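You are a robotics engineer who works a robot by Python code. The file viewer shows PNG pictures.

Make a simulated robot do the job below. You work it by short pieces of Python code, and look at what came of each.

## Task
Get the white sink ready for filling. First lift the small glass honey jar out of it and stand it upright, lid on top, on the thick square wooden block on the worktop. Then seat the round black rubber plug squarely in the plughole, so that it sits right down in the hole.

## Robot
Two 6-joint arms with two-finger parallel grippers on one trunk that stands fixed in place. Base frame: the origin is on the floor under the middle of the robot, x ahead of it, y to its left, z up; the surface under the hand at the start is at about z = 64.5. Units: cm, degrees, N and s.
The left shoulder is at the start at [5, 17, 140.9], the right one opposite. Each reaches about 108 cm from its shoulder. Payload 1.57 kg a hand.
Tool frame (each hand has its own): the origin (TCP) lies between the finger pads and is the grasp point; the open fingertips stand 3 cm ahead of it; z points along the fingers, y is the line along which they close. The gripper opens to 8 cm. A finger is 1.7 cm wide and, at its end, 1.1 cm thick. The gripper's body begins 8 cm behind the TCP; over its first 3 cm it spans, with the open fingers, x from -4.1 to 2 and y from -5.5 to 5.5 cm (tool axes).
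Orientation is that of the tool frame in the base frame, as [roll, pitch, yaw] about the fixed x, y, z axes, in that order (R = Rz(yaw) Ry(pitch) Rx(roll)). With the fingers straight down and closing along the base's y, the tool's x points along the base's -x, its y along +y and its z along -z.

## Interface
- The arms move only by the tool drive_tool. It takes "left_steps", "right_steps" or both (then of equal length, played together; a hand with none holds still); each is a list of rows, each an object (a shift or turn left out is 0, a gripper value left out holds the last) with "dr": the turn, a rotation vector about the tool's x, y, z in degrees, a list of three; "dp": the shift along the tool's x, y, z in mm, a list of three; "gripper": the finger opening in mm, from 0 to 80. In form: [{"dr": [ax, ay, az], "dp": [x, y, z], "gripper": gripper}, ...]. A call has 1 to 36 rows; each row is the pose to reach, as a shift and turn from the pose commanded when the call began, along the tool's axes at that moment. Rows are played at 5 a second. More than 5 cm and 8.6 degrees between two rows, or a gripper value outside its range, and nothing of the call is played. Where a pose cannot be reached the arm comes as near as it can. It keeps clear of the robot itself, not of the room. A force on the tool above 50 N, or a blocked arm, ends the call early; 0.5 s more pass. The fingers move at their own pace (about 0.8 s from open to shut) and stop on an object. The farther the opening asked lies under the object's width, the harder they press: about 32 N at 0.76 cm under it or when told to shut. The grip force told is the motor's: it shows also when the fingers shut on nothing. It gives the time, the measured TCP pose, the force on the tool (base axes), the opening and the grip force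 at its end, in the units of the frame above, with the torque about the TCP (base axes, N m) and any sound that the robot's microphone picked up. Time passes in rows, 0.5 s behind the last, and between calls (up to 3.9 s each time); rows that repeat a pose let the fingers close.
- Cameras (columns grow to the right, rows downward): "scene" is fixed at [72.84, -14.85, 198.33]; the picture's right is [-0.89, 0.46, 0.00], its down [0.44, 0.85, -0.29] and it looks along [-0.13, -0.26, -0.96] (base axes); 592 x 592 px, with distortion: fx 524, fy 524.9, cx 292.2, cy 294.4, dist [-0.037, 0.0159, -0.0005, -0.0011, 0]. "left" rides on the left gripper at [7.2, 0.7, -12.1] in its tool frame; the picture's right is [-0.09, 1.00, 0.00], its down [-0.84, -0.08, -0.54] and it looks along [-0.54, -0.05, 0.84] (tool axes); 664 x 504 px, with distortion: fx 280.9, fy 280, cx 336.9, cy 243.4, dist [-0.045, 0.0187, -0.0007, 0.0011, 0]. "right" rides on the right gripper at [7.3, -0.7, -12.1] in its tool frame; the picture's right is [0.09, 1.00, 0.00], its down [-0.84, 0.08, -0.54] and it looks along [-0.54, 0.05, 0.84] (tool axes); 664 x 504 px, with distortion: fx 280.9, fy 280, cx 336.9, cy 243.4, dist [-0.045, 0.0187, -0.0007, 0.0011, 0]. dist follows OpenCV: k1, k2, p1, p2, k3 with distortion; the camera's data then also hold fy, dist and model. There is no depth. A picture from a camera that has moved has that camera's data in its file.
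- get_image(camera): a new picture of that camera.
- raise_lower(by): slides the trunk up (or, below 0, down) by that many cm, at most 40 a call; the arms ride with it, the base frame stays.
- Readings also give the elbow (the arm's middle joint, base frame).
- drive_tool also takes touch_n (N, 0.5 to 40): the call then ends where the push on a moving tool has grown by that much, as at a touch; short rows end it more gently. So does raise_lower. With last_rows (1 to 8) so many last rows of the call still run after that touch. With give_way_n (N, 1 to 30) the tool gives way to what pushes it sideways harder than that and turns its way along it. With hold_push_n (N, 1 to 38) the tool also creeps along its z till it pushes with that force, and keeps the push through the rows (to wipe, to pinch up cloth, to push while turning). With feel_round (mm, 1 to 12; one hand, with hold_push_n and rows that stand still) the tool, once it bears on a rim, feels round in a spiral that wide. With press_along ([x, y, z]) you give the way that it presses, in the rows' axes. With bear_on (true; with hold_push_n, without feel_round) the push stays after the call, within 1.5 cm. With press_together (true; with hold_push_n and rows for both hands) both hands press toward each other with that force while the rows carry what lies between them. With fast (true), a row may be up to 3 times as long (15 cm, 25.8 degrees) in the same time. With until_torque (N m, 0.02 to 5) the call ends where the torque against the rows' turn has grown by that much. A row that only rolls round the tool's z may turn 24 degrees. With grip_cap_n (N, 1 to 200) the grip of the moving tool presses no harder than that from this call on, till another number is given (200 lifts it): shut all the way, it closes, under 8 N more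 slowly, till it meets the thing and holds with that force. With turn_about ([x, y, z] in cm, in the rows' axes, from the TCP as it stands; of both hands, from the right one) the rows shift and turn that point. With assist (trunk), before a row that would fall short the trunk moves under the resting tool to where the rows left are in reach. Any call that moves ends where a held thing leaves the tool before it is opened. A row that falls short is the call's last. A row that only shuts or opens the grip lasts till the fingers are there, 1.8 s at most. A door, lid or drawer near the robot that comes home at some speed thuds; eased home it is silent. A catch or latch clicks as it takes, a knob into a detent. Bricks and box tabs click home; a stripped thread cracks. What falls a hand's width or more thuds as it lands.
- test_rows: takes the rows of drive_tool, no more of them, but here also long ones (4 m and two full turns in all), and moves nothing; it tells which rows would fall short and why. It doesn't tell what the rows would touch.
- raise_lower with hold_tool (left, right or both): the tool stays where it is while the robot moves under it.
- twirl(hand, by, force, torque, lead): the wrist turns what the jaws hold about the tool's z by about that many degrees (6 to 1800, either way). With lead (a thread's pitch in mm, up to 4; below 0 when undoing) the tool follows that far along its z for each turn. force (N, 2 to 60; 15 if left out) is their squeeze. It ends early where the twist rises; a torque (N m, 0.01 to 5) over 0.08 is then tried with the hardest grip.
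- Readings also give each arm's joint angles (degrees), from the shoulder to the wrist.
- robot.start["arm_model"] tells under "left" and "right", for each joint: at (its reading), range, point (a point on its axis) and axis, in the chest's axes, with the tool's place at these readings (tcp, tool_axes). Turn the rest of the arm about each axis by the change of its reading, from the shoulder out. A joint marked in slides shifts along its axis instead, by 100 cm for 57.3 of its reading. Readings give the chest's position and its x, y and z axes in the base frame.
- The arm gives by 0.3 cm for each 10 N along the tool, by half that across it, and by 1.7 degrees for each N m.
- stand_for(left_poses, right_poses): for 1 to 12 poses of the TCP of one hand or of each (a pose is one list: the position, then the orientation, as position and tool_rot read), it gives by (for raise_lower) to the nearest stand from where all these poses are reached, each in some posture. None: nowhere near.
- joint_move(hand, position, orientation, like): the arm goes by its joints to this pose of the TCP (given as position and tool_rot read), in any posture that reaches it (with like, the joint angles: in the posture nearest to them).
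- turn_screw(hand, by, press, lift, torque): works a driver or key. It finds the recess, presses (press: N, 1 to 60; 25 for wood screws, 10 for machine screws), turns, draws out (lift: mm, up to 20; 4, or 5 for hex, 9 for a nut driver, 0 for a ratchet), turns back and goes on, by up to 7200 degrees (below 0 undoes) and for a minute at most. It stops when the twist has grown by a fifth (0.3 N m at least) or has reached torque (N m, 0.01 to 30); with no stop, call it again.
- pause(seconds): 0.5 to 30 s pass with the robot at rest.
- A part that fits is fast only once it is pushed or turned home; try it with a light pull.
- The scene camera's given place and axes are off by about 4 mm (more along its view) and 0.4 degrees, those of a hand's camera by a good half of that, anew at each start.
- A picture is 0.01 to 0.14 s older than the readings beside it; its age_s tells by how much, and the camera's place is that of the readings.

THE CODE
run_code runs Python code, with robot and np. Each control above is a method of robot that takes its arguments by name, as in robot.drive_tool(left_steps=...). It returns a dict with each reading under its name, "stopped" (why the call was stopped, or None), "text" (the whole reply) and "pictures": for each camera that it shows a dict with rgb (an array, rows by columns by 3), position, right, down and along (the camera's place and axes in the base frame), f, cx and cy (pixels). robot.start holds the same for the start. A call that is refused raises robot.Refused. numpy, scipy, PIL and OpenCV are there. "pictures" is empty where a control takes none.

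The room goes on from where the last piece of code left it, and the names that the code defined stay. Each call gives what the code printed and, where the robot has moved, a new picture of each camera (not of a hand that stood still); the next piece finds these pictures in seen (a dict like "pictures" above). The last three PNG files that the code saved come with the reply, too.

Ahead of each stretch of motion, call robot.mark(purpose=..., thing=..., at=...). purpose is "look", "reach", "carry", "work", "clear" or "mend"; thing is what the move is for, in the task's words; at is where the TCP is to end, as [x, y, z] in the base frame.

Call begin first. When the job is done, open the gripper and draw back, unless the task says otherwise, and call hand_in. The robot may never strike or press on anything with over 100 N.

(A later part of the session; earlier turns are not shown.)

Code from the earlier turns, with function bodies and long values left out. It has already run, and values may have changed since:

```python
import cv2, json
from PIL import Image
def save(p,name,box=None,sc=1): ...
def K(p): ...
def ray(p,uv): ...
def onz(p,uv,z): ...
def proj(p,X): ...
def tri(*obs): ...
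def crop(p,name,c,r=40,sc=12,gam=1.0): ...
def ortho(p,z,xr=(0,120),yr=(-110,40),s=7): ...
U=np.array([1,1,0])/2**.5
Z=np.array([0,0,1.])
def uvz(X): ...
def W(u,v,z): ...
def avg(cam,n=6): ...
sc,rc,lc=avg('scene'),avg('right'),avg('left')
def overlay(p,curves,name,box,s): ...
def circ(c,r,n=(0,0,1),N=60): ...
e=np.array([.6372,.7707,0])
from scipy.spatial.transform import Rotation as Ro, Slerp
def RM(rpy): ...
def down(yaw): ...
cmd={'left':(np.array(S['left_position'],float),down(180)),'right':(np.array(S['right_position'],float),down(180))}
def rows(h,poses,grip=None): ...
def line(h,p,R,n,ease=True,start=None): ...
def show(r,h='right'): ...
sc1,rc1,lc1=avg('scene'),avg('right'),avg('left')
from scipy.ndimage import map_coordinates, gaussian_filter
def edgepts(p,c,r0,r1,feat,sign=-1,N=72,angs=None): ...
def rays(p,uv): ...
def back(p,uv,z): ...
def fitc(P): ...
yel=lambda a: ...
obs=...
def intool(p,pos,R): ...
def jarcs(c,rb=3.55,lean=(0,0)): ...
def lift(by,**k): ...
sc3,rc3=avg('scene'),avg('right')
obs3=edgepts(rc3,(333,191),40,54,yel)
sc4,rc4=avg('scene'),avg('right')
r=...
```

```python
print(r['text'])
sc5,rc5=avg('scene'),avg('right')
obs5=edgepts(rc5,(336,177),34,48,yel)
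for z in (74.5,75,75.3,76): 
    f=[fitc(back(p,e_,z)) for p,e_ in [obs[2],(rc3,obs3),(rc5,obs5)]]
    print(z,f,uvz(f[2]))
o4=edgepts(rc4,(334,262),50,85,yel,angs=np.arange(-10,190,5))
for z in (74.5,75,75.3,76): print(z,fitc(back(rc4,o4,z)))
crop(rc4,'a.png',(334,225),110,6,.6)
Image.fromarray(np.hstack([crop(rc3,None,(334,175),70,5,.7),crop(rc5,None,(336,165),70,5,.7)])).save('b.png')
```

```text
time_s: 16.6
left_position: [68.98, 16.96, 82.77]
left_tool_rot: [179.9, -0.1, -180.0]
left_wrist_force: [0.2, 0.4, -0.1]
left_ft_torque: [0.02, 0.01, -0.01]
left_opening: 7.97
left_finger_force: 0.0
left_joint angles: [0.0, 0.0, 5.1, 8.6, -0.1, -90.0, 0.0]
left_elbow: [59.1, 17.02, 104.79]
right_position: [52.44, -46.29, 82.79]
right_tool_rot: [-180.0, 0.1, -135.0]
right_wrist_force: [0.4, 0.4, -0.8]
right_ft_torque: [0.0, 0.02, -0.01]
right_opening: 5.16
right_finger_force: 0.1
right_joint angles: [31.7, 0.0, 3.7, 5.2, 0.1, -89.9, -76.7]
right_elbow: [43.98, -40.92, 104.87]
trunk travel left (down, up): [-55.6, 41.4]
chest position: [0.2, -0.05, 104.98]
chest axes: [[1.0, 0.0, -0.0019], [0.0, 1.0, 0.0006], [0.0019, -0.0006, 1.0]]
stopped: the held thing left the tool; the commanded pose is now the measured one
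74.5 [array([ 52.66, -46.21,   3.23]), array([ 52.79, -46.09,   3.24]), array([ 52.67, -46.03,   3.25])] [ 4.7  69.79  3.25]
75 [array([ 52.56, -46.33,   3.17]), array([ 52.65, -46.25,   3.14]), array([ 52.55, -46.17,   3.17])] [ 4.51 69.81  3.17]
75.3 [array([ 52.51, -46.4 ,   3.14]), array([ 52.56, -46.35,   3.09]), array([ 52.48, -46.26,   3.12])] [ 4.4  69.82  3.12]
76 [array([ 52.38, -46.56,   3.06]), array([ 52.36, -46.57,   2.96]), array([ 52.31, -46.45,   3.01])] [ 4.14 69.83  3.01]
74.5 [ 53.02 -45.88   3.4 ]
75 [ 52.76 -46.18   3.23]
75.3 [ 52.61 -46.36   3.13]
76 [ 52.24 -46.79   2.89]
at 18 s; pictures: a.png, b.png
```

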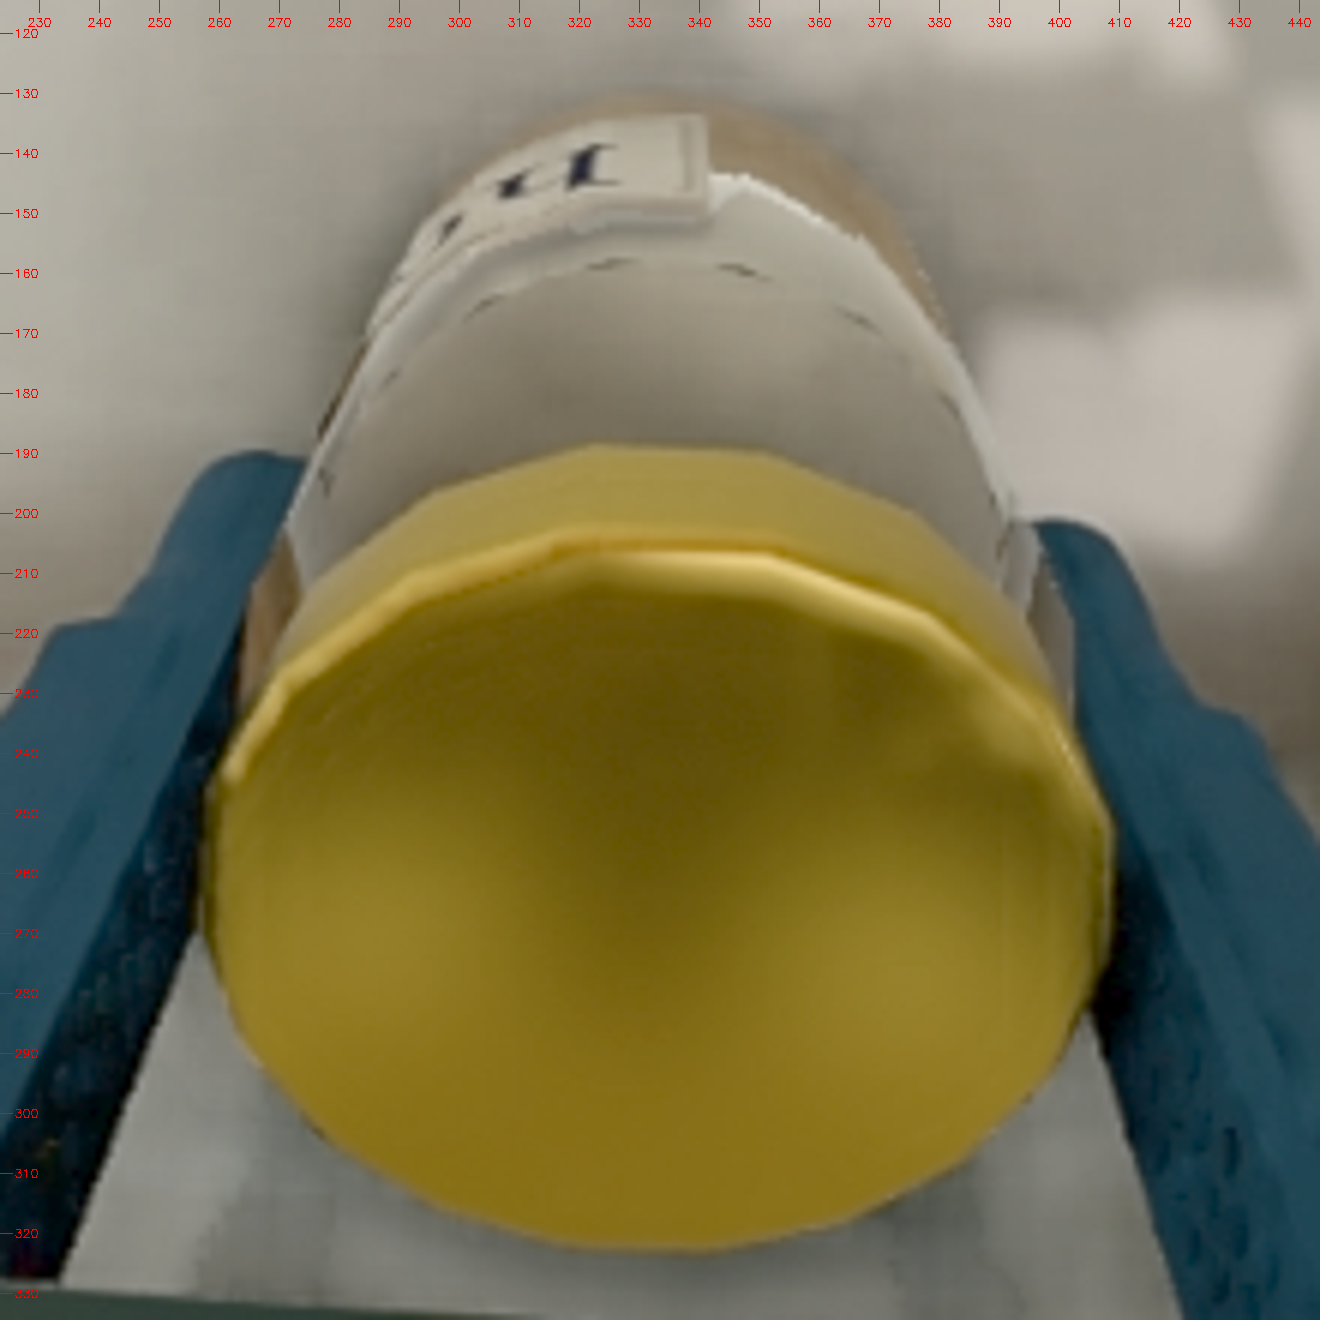

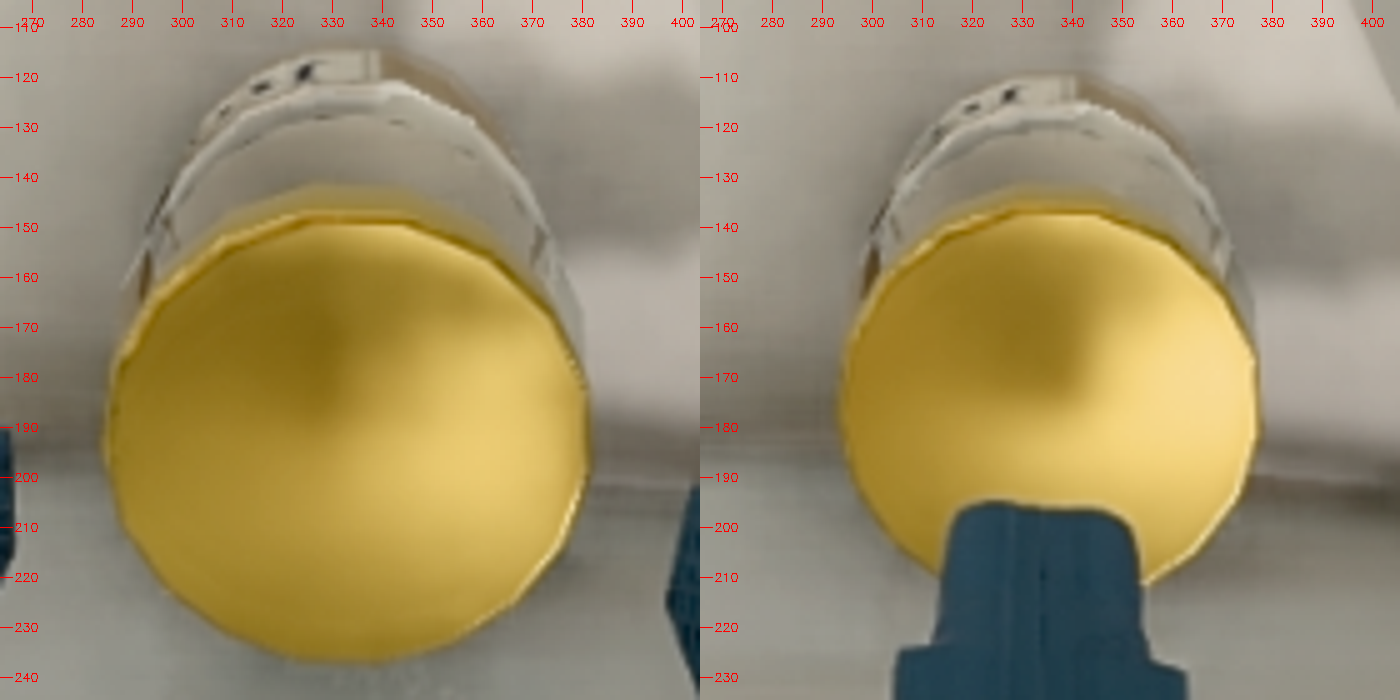

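```python
for nm,a,b in[('dash',(334,158),(334,127.5)),('white ring',(346,143.5),(342,120.5)),('label top',(341,151),(339,123)),('label bottom',(341,133.5),(339,114.5)),('lid low',(334,189),(334,141.5))]:
    X=tri((rc4,a),(rc3,b))[0]
    o,d_=ray(rc4,a); t=(4.42-3.5-o@U)/(d_@U)
    print(nm,uvz(X),uvz(o+t*d_))
# arm section
def sect(p,w,d,uv):
    e=np.array([-d[1],d[0],0]);o,q=ray(p,uv);o=o-w
    return np.array([o@e,o[2]]),np.array([q@e,q[2]]),o@d,q@d
w=np.array([55.8,-59,140.85]);d=np.array([.7707,-.6372,0])
cs=[]
for t,a in ((11,2.7),(25,2.7),(26.5,3.3),(30,3.),(38,3.),(40.5,3.8)):
    c=w-t*d; cs.append([c+i*a*e+j*a*Z for i,j in[(1,1),(1,-1),(-1,-1),(-1,1),(1,1)]])
overlay(sc,cs,'a.png',(300,30,592,200),5)
```

```text
dash [ 1.1  70.27 70.52] [ 0.92 70.29 71.14]
white ring [ 1.04 69.61 67.51] [ 0.92 69.63 68.02]
label top [ 0.83 69.93 70.08] [ 0.92 69.94 69.75]
label bottom [ 0.89 69.88 65.55] [ 0.92 69.88 65.4 ]
lid low [ 1.22 70.22 74.24] [ 0.92 70.26 75.02]
at 18 s; pictures: a.png
```

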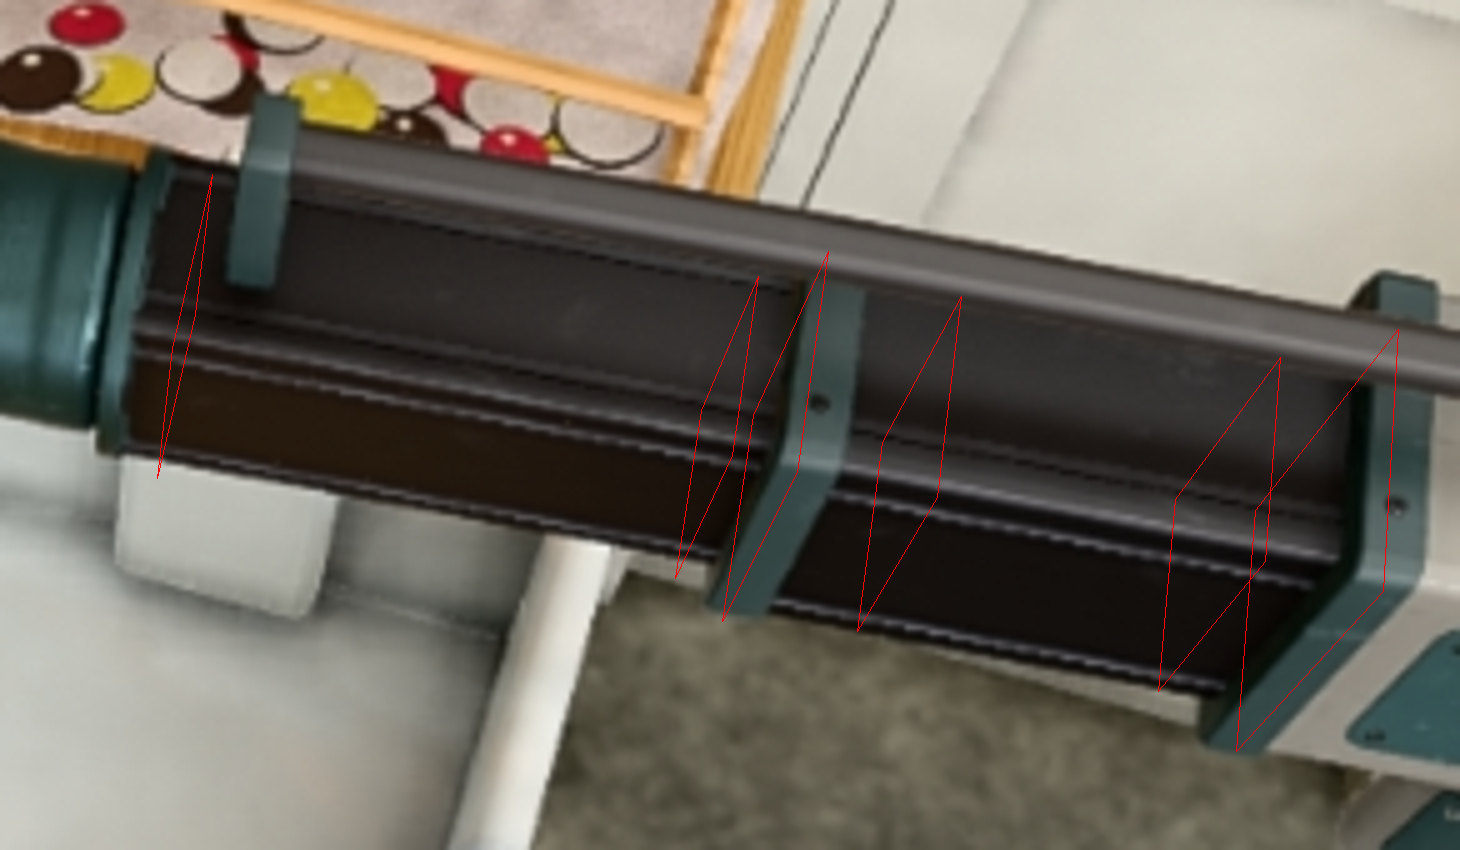

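```python
robot.mark(purpose='mend',thing='small glass honey jar',at=[52.45,-46.27,69.7])
r=robot.drive_tool(right_steps=[{'gripper':80}]);show(r)
if r['right_opening']>7.8:
    r=lift(69.7-r['right_position'][2],touch_n=6)
    if r['stopped'] is None:
        r=robot.drive_tool(right_steps=[{'gripper':0}],grip_cap_n=200);show(r)
        rc6=avg('right',3)
        r=lift(1.5)
        rc7=avg('right',3)
        for p in(rc6,rc7):
            o4=edgepts(p,(334,300),60,100,yel,angs=np.r_[np.arange(-40,10,3),np.arange(175,220,3)])
            print(p['position'],[fitc(back(p,o4,p['position'][2]-h)) for h in (6.5,)])
        Image.fromarray(np.hstack([crop(rc6,None,(334,235),110,3,.6),crop(rc7,None,(334,235),110,3,.6)])).save('a.png')
```

```text
stopped None t 19.2
  position [52.44, -46.42, 82.97];  tool_rot [-179.8, 0.2, -134.9];  wrist_force [-0.8, 0.1, 0.8];  ft_torque [0.02, 0.01, 0.02];  opening 7.99;  finger_force 0.0;  joint angles [31.7, 0.0, 3.7, 5.2, 0.1, -89.6, -76.7]; chest [0.13, -0.12, 105.07] left [68.85, 16.96, 83.03] [-0.4, 0.6, -0.3]
stopped None t 27.9
  position [52.33, -46.14, 69.73];  tool_rot [-179.8, 0.2, -134.9];  wrist_force [-0.2, -0.3, -0.1];  ft_torque [0.03, -0.02, -0.04];  opening 7.99;  finger_force 0.1;  joint angles [31.7, 0.0, 3.7, 5.1, 0.1, -89.6, -76.7]; chest [0.09, 0.03, 91.87] left [68.92, 16.87, 69.67] [0.1, -0.1, -0.1]
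stopped None t 29.1
  position [52.37, -46.14, 69.73];  tool_rot [-179.9, 0.1, -135.0];  wrist_force [1.4, -0.9, 0.4];  ft_torque [-0.04, -0.01, 0.0];  opening 6.77;  finger_force 32.4;  joint angles [31.7, 0.0, 3.7, 5.2, 0.1, -89.8, -76.7]; chest [0.09, 0.03, 91.87] left [68.93, 16.86, 69.68] [-0.2, 0.3, -0.6]
stopped None t 30.0
  position [52.44, -46.41, 71.12];  tool_rot [-180.0, 0.1, -135.0];  wrist_force [0.2, 0.1, -3.4];  ft_torque [-0.02, -0.03, -0.01];  opening 6.77;  finger_force 32.2;  joint angles [31.7, 0.0, 3.8, 5.2, 0.1, -89.9, -76.7]; chest [0.17, -0.09, 93.17] left [68.92, 16.9, 71.06] [-0.2, -0.9, 0.6]
[ 47.78 -51.82  82.09] [array([ 52.02, -46.99,   2.95])]
[ 47.77 -51.92  83.35] [array([ 51.98, -47.09,   2.94])]
at 30 s; pictures: scene, right, left, a.png
```

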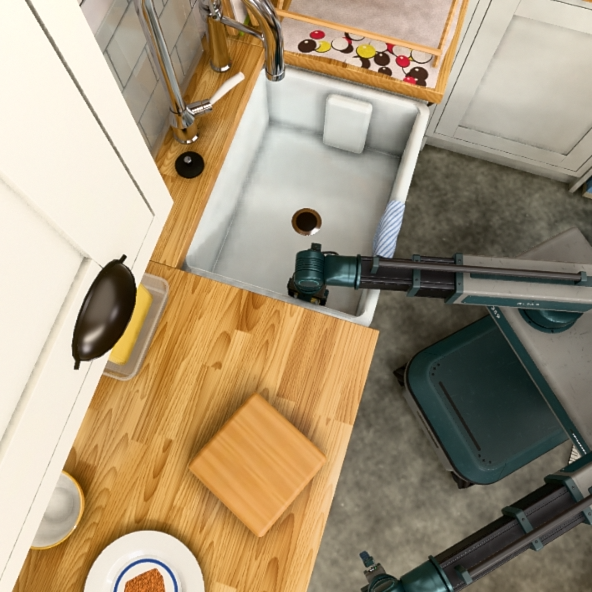

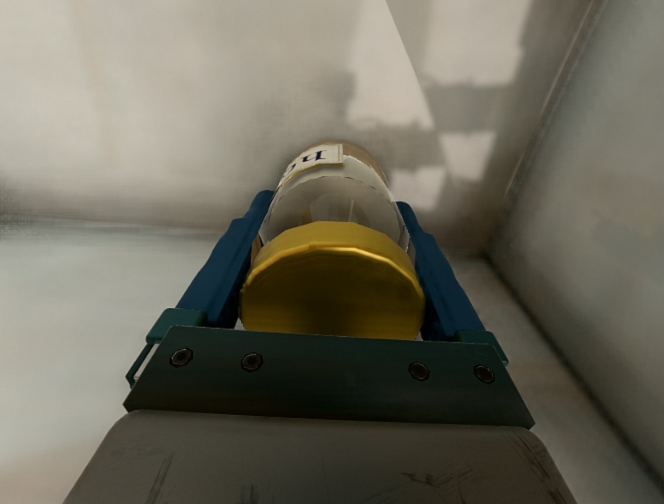

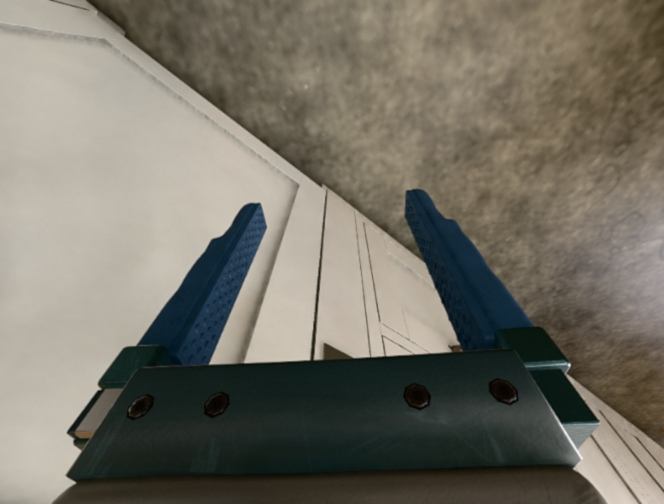

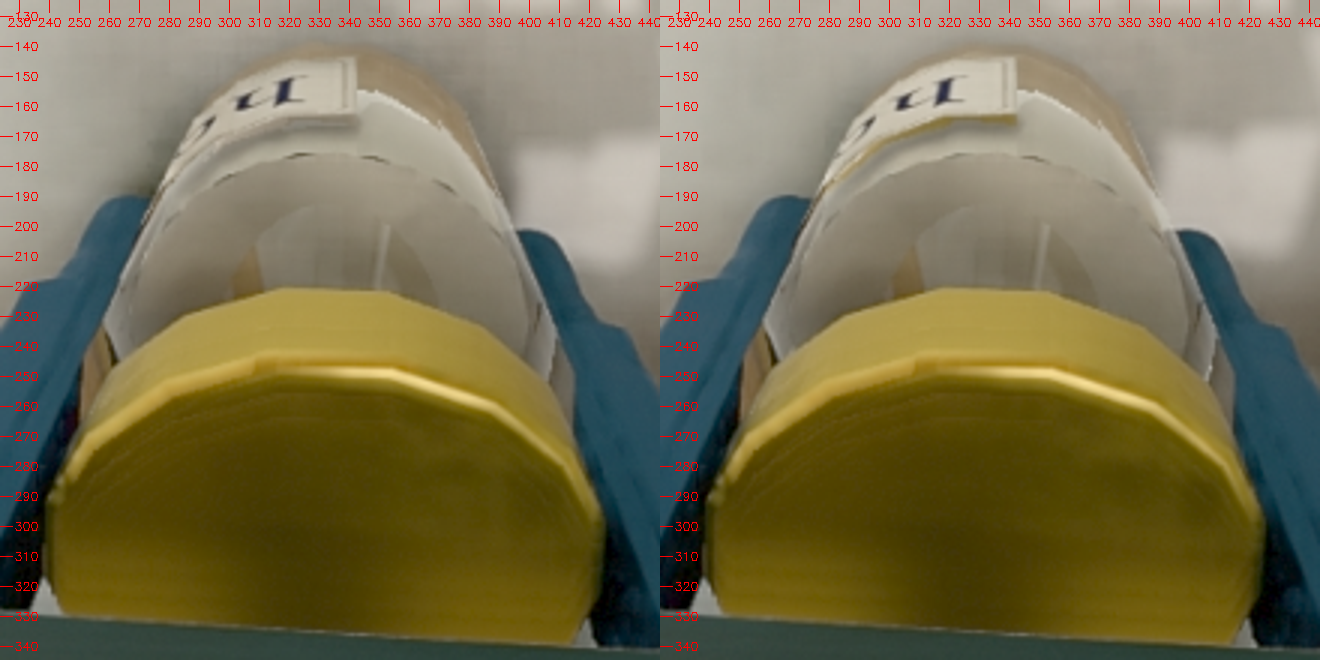

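```python
def lidedge(p):
    f=yel(p['rgb'].astype(float))[:,322:346].mean(1)[150:240]; g=np.gradient(gaussian_filter(f,1)); i=np.argmax(g); return round(150+i+.5*(g[i-1]-g[i+1])/(g[i-1]-2*g[i]+g[i+1]),2)
q=robot.get_image(camera='right');print(q['text'])
print(lidedge(rc6),lidedge(rc7),lidedge(seen['right']),lidedge(avg('right')))
```

```text
taken
220.35 220.32 220.28 220.34
at 30 s; pictures: none, as the robot has not moved
```

```python
robot.mark(purpose='carry',thing='small glass honey jar',at=[79.0,-16.6,100.7])
r=lift(32.5)
le=lidedge(avg('right',2));print(le)
if r['stopped'] is None and r['right_opening']>6.6 and abs(le-220.3)<1:
    cmd['right']=(np.array(r['right_position']),down(225))
    pr=line('right',[79,-16.6,r['right_position'][2]],down(180),17)
    t=robot.test_rows(right_steps=rows('right',pr))['text'];print(t)
    if 'every row' in t:
        r=robot.drive_tool(right_steps=rows('right',pr));cmd['right']=pr[-1];show(r);print(lidedge(avg('right',2)))
```

```text
stopped None t 34.1
  position [52.61, -46.29, 103.73];  tool_rot [-180.0, 0.1, -135.0];  wrist_force [-0.5, -0.6, -3.3];  ft_torque [-0.03, 0.01, 0.0];  opening 6.77;  finger_force 31.8;  joint angles [31.8, 0.0, 3.8, 5.2, 0.1, -89.9, -76.7]; chest [-0.04, 0.01, 125.84] left [68.93, 16.83, 103.74] [0.5, -0.3, 0.4]
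221.25
every row is in reach
stopped None t 37.9
  position [78.87, -16.62, 103.65];  tool_rot [179.6, 0.3, 179.9];  wrist_force [0.5, -0.1, -3.0];  ft_torque [-0.01, 0.06, -0.04];  opening 6.77;  finger_force 32.0;  joint angles [-0.2, 0.0, 9.0, 10.3, 0.4, -89.7, 0.2]; chest [0.27, -0.04, 125.84] left [68.92, 16.88, 103.69] [0.1, -0.1, 0.2]
221.24
at 38 s; pictures: scene, right, left
```

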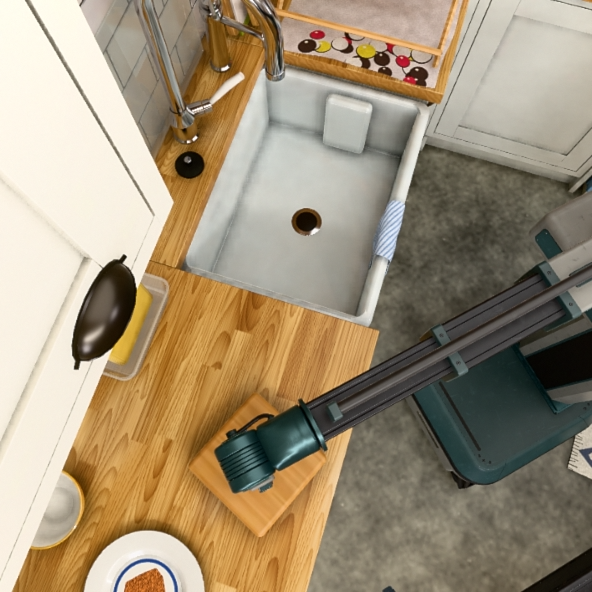

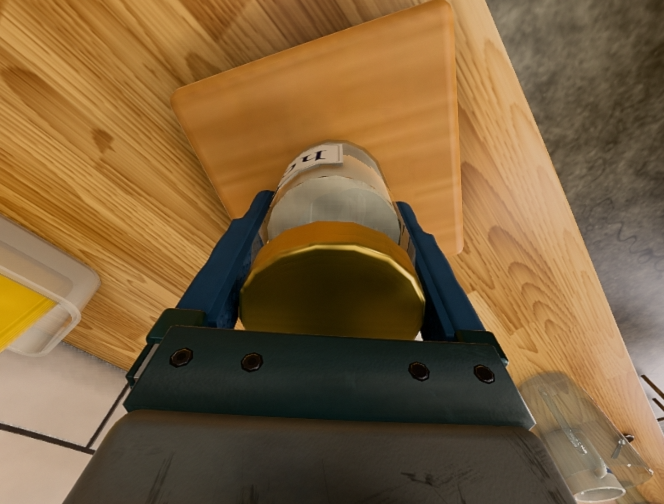

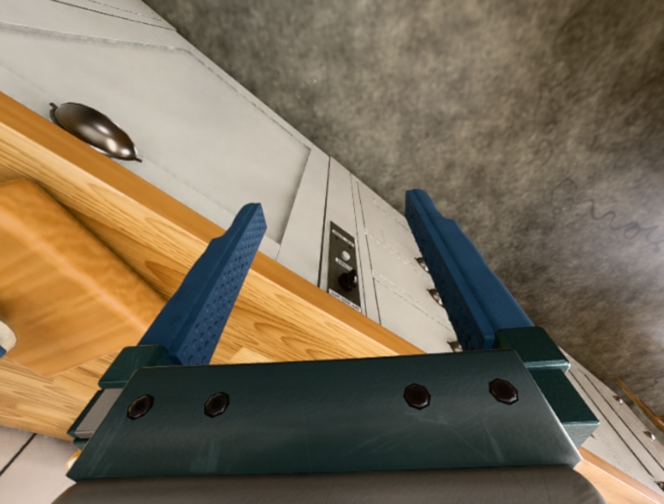

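```python
sc8,rc8=avg('scene'),avg('right')
r=lift(-4.0,touch_n=3);print(lidedge(avg('right',2)))
```

```text
stopped the force on the tool changed by as much as was asked; the commanded pose is now the measured one t 40.2
  position [78.75, -16.56, 101.18];  tool_rot [179.6, 0.3, -180.0];  wrist_force [-0.5, -0.4, -3.3];  ft_torque [0.04, -0.01, -0.01];  opening 6.77;  finger_force 31.5;  joint angles [-0.2, 0.0, 9.0, 10.3, 0.4, -89.7, 0.2]; chest [0.25, 0.04, 123.37] left [68.88, 17.01, 101.2] [1.1, -0.8, 0.1]
221.47
at 40 s; pictures: scene, right, left
```

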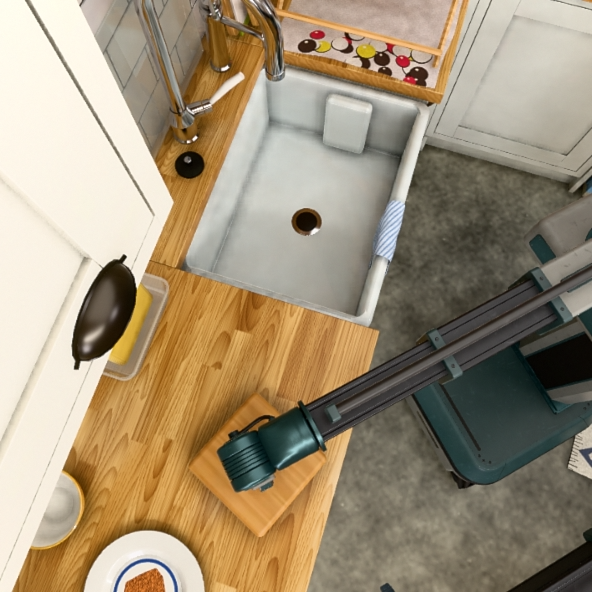

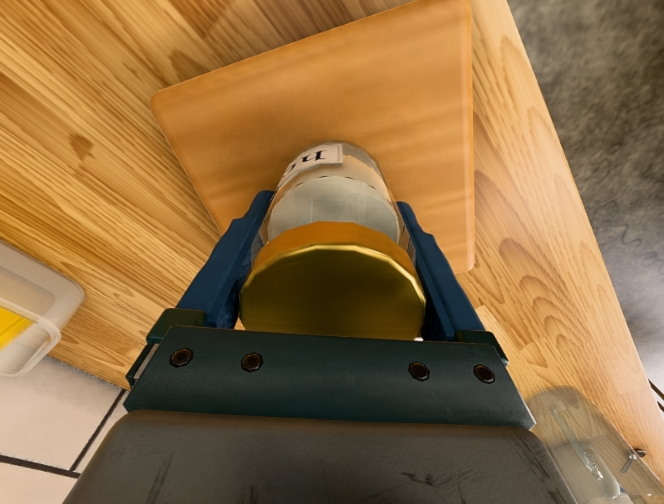

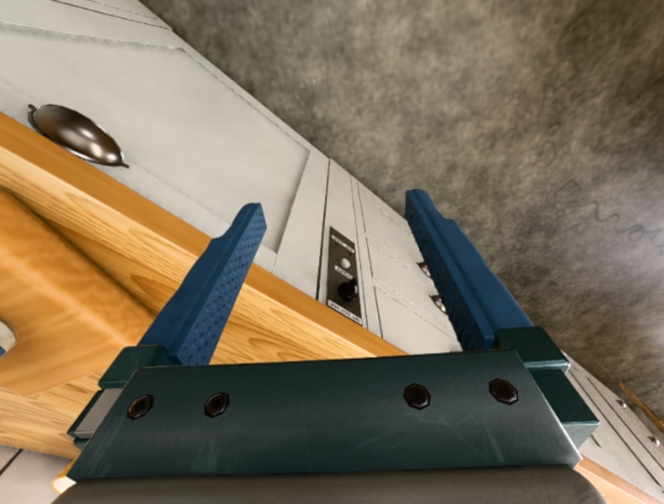

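```python
sc9,rc9,lc9=avg('scene'),avg('right'),avg('left')
print(rc9['position'],rc8['position'])
def ortho0(p,z,xr,yr,s):
    xs=np.arange(xr[0],xr[1],1/s); ys=np.arange(yr[1],yr[0],-1/s)
    X,Y=np.meshgrid(xs,ys); Wd=np.stack([X.ravel(),Y.ravel(),np.full(X.size,z)],1)
    uv=proj(p,Wd).astype(np.float32)
    return cv2.remap(p['rgb'],uv[:,0].reshape(X.shape),uv[:,1].reshape(X.shape),cv2.INTER_CUBIC)
def hp(im): g=im.astype(float).sum(2); return gaussian_filter(g,1.5)-gaussian_filter(g,8)
for z in np.arange(94.5,97.1,.25):
    a=[hp(ortho0(p,z,(72,76),(-20,-11),10)) for p in(rc9,sc,lc,lc1)]
    b=[hp(ortho0(p,z,(73,86),(-22,-11),10)) for p in(sc,lc,lc1)]
    print(z,[round(np.corrcoef(a[0].ravel(),x.ravel())[0,1],2) for x in a[1:]],round(np.corrcoef(b[1].ravel(),b[2].ravel())[0,1],2))
print(tri((rc9,(151,100)),(rc8,(171,97)),(sc,(257,393)),(lc1,(23,207))))
```

```text
[ 71.5  -17.31 113.43] [ 71.53 -17.41 115.85]
94.5 [np.float64(-0.02), np.float64(-0.29), np.float64(-0.1)] 0.18
94.75 [np.float64(0.04), np.float64(-0.32), np.float64(-0.05)] 0.39
95.0 [np.float64(0.1), np.float64(-0.27), np.float64(0.02)] 0.59
95.25 [np.float64(0.14), np.float64(-0.16), np.float64(0.08)] 0.77
95.5 [np.float64(0.16), np.float64(-0.04), np.float64(0.11)] 0.9
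95.75 [np.float64(0.17), np.float64(0.07), np.float64(0.12)] 0.98
96.0 [np.float64(0.16), np.float64(0.13), np.float64(0.13)] 0.95
96.25 [np.float64(0.14), np.float64(0.14), np.float64(0.12)] 0.69
96.5 [np.float64(0.12), np.float64(0.12), np.float64(0.11)] 0.47
96.75 [np.float64(0.1), np.float64(0.08), np.float64(0.11)] 0.32
97.0 [np.float64(0.08), np.float64(0.02), np.float64(0.11)] 0.2
(array([ 74.02, -27.95,  95.65]), [0.24, 0.26, 0.4, 0.12])
at 40 s; pictures: none, as the robot has not moved
```

```python
r=lift(-0.25)
if r['right_wrist_force'][2]>-1.5:
    robot.mark(purpose='clear',thing='small glass honey jar',at=[78.8,-16.6,112])
    r=robot.drive_tool(right_steps=[{'gripper':80}]);show(r)
    if r['right_opening']>7.8: r=lift(11)
```

```text
stopped None t 41.0
  position [78.7, -16.59, 101.16];  tool_rot [-180.0, 0.1, 180.0];  wrist_force [3.6, 0.3, 15.8];  ft_torque [-0.19, 0.08, -0.03];  opening 6.77;  finger_force 31.8;  joint angles [-0.2, 0.0, 9.0, 10.3, 0.0, -89.9, 0.2]; chest [-0.01, -0.0, 123.3] left [68.85, 16.96, 101.25] [-0.2, 0.1, 1.3]
stopped None t 42.8
  position [78.78, -16.71, 101.19];  tool_rot [-180.0, 0.0, 180.0];  wrist_force [-0.3, -1.0, 1.0];  ft_torque [0.02, -0.02, 0.01];  opening 7.99;  finger_force 0.1;  joint angles [-0.3, 0.0, 9.0, 10.3, 0.0, -89.9, 0.3]; chest [0.2, -0.05, 123.37] left [68.91, 16.87, 101.16] [-0.4, 0.1, -0.5]
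stopped None t 44.6
  position [78.88, -16.67, 112.11];  tool_rot [-180.0, 0.0, 180.0];  wrist_force [-0.6, -0.7, 0.9];  ft_torque [0.01, 0.0, 0.0];  opening 7.99;  finger_force 0.0;  joint angles [-0.2, 0.0, 9.0, 10.3, 0.0, -89.9, 0.2]; chest [0.25, -0.01, 134.26] left [69.11, 17.03, 112.14] [0.1, 0.6, -0.3]
at 45 s; pictures: scene, right, left
```

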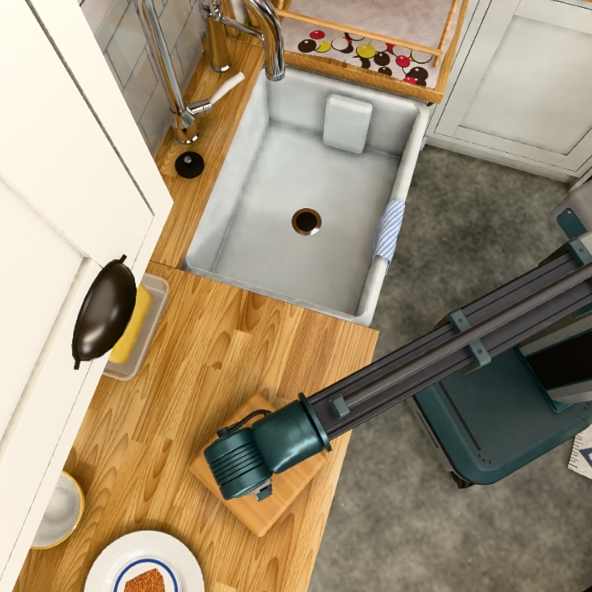

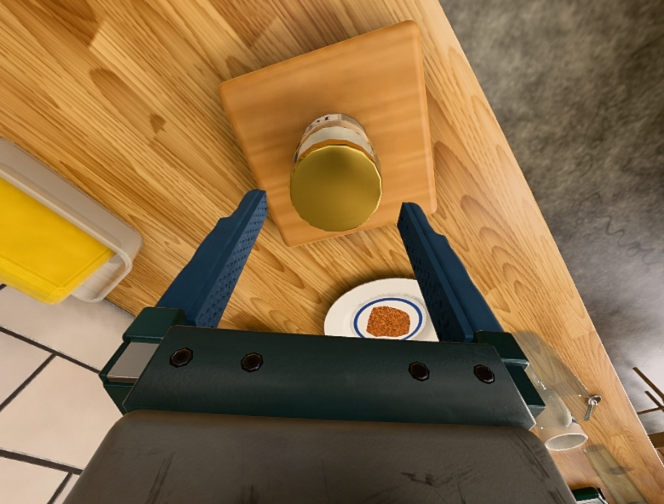

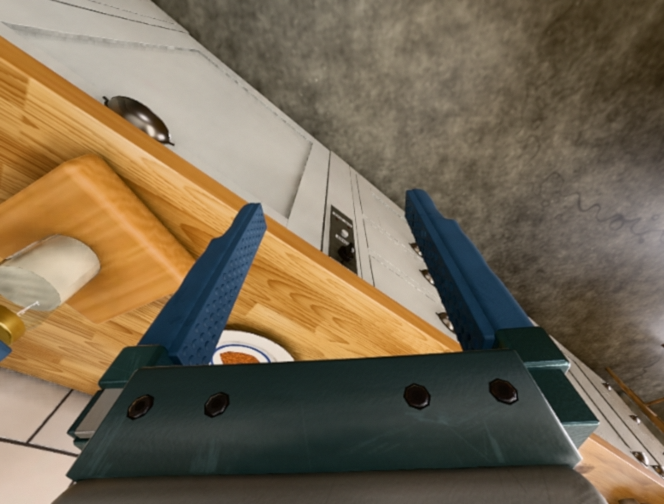

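```python
sc10=avg('scene',12)
a=np.mean([p['rgb'] for p in(sc10,sc9,sc8,sc5,sc4,sc3)],0).round().astype(np.uint8);scA=dict(sc10);scA['rgb']=a
print('tap base',uvz(tri((sc,(187.5,133)),(rc,(116,155)))[0]),uvz(onz(rc,(116,155),91.2)))
print('tap ring',uvz(tri((sc,(178,108)),(rc,(62,177)))[0]))
for uv in[(275,75),(274,50),(268,22)]:
    o,d_=ray(sc,uv); print([uvz(o+(u-o@U)/(d_@U)*d_) for u in(-24,-20,-16,-12)])
overlay(scA,[],'a.png',(125,0,300,150),8)
```

```text
tap base [-19.76 107.3   92.04] [-19.68 107.57  91.2 ]
tap ring [-20.17 108.09 100.38]
[array([-24.  ,  86.42, 115.15]), array([-20.  ,  84.92, 120.26]), array([-16.  ,  83.42, 125.38]), array([-12.  ,  81.91, 130.5 ])]
[array([-24.  ,  86.39, 121.69]), array([-20.  ,  84.89, 126.4 ]), array([-16.  ,  83.39, 131.12]), array([-12.  ,  81.89, 135.83])]
[array([-24.  ,  87.24, 127.85]), array([-20.  ,  85.69, 132.19]), array([-16.  ,  84.14, 136.52]), array([-12.  ,  82.59, 140.86])]
at 45 s; pictures: a.png
```

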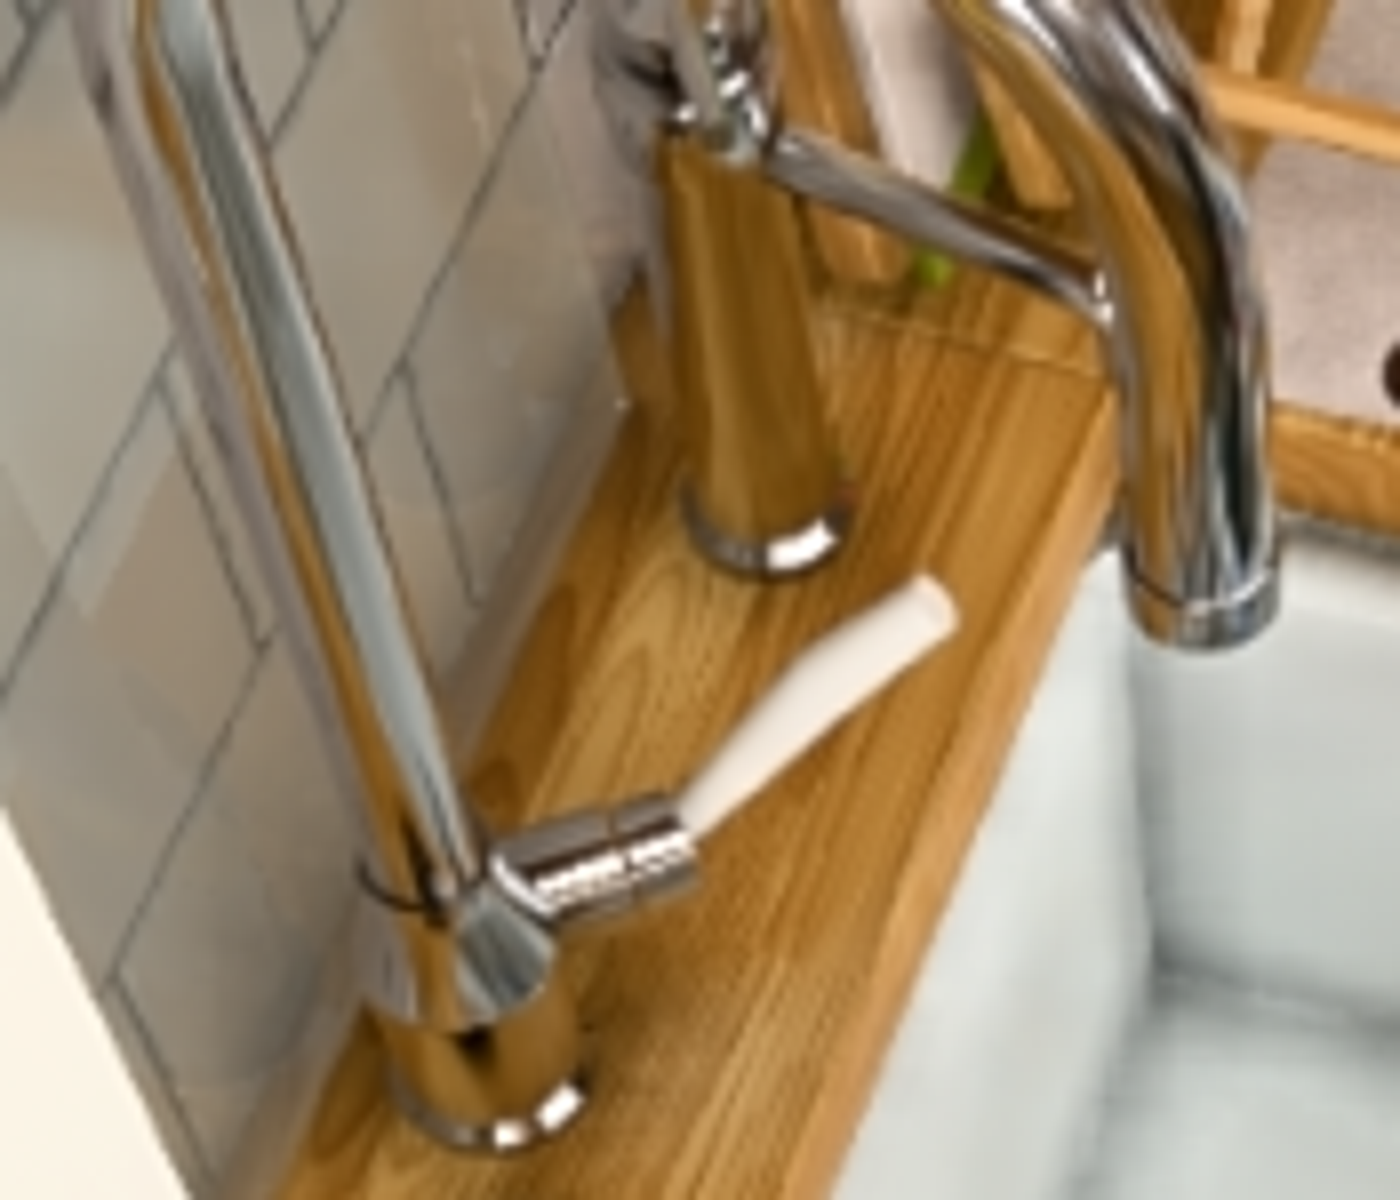

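```python
overlay(rc1,[],'a.png',(0,0,200,260),4)
print([uvz(onz(rc1,q,91.2)) for q in[(63,100),(45,117),(30,60),(0,55),(0,118)]])
dark=lambda a:a.sum(2)
ep=edgepts(rc,(176.5,177.5),16,30,dark,sign=1);es=edgepts(scA,(189,164.3),10,18,dark,sign=1)
for z in(91.2,91.7,92.2): print(z,fitc(back(rc,ep,z)),fitc(back(scA,es,z)))
eh=edgepts(rc,(298,17),11,20,dark,sign=1,angs=np.arange(-50,230,5));ehs=edgepts(scA,(306.3,221.2),7,12.5,dark,sign=1)
for z in(63.5,64,64.5,65): print(z,fitc(back(rc,eh,z)),fitc(back(scA,ehs,z)))
def tilted(yaw,t): return down(yaw)*Ro.from_euler('y',-t,degrees=True)
print(tilted(132.5,5).apply([0,0,1]))
cmd['right']=(np.array(r['right_position']),down(180))
for t in(3,4,5,6):
    z=r['right_position'][2]+22*(1-np.cos(np.radians(t)))
    print(t,robot.test_rows(right_steps=rows('right',line('right',[65.1,-82.2,z],tilted(132.6,t),16)))['text'])
```

```text
[array([  2.99, 105.84,  91.2 ]), array([  5.33, 109.14,  91.2 ]), array([ -1.06, 107.75,  91.2 ]), array([ -1.15, 110.89,  91.2 ]), array([  6.07, 115.04,  91.2 ])]
91.2 [ 65.   -81.92   3.5 ] [ 64.78 -82.98   3.52]
91.7 [ 64.8  -81.64   3.45] [ 64.82 -82.66   3.51]
92.2 [ 64.59 -81.36   3.41] [ 64.86 -82.34   3.49]
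63.5 [ 41.52 -67.78   2.99] [ 40.73 -68.97   3.  ]
64 [ 41.57 -67.72   2.96] [ 40.85 -68.77   2.99]
64.5 [ 41.62 -67.66   2.94] [ 40.97 -68.57   2.98]
65 [ 41.68 -67.6    2.92] [ 41.09 -68.37   2.97]
[ 0.05888157 -0.06425795 -0.9961947 ]
3 every row is in reach
4 every row is in reach
5 every row is in reach
6 every row is in reach
at 45 s; pictures: scene, a.png
```

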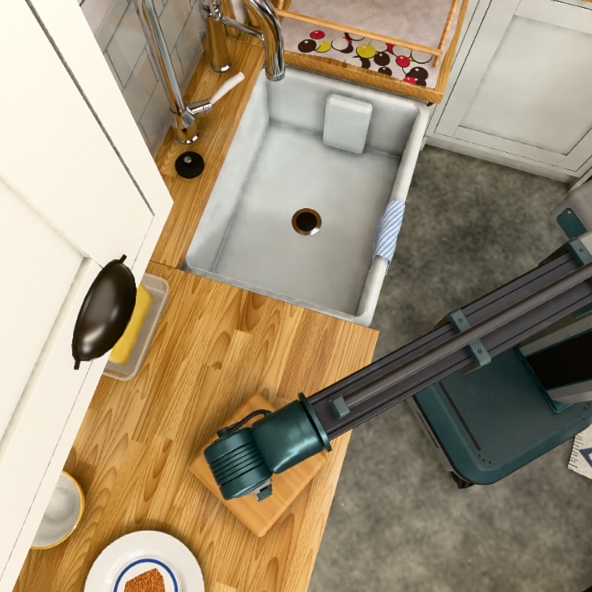

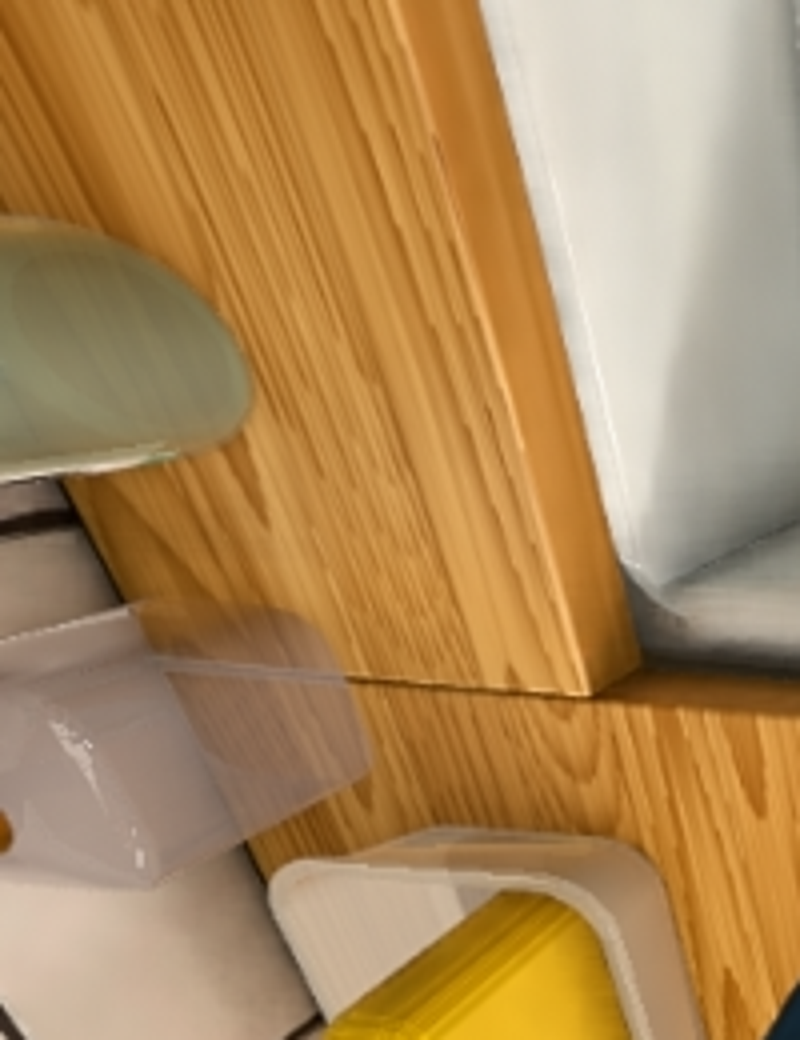

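```python
robot.mark(purpose='reach',thing='round black rubber plug',at=[65,-82,95.5])
def bez(h,c,p,R,n):
    p0,R0=cmd[h]; s=np.linspace(0,1,400)[:,None]; B=(1-s)**2*p0+2*s*(1-s)*np.array(c)+s**2*np.array(p)
    L=np.r_[0,np.cumsum(np.linalg.norm(np.diff(B,axis=0),axis=1))]; L/=L[-1]
    t=np.arange(1,n+1)/n; t=.4*t+.6*(3*t*t-2*t**3); sl=Slerp([0,1],Ro.concatenate([R0,R]))
    return [(np.array([np.interp(x,L,B[:,i]) for i in range(3)]),sl(min(x,1))) for x in t]
z=cmd['right'][0][2]
pr=bez('right',W(-8,70,z),W(-10.8,99,z+.03),tilted(132.7,3),20)
rw=rows('right',pr,grip=np.interp(np.arange(20),[4,12],[80,32]))
t=robot.test_rows(right_steps=rw)['text'];print(t)
if 'every row' in t:
    r=robot.drive_tool(right_steps=rw);cmd['right']=pr[-1];show(r)
    sc11,rc11=avg('scene'),avg('right')
```

```text
every row is in reach
stopped None t 49.8
  position [62.3, -77.78, 112.2];  tool_rot [-180.0, 2.9, 132.6];  wrist_force [0.2, 0.0, -0.7];  ft_torque [-0.01, -0.02, -0.02];  opening 3.19;  finger_force 0.0;  joint angles [46.7, 0.0, 11.6, 12.6, 0.0, -87.1, 0.7]; chest [0.12, -0.19, 134.35] left [68.92, 16.93, 112.14] [0.3, 0.3, -0.9]
at 50 s; pictures: scene, right
```

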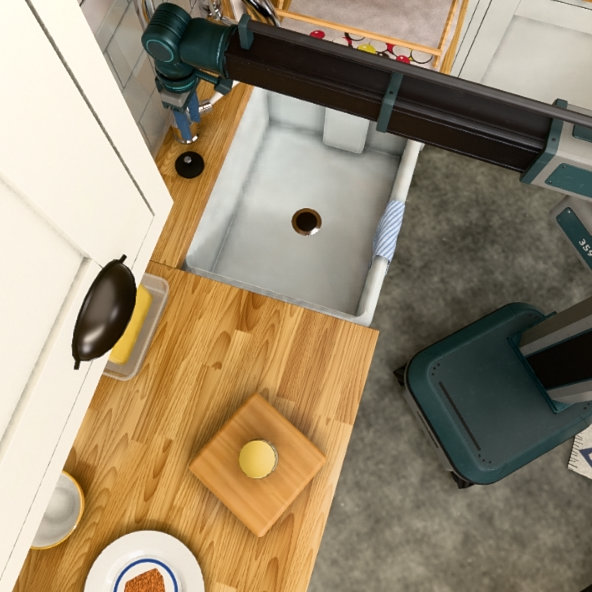

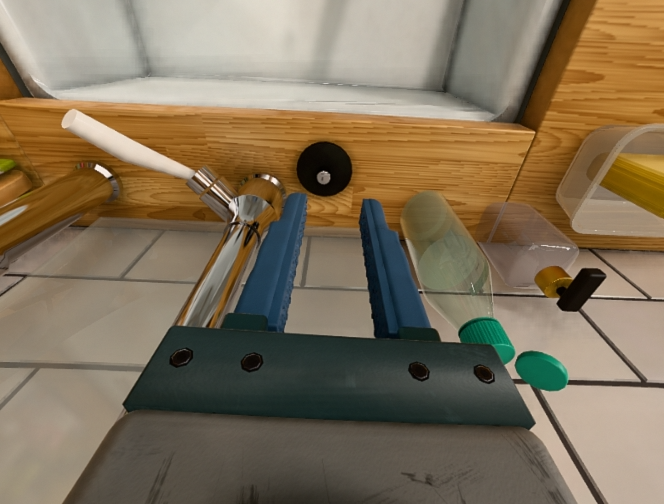

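```python
r=lift(-12)
sc12,rc12=avg('scene'),avg('right',10)
Image.fromarray(np.hstack([crop(rc11,None,(325,170),35,10,.5),crop(rc12,None,(320,215),50,7,.5)])).save('a.png')
```

```text
stopped None t 51.7
  position [62.23, -77.71, 100.17];  tool_rot [-180.0, 2.9, 132.6];  wrist_force [0.4, 0.1, -0.3];  ft_torque [0.02, 0.0, 0.0];  opening 3.19;  finger_force 0.0;  joint angles [46.7, 0.0, 11.5, 12.6, 0.0, -87.0, 0.7]; chest [0.15, -0.09, 122.36] left [68.88, 16.9, 100.27] [0.1, -0.8, -0.9]
at 52 s; pictures: scene, right, left, a.png
```

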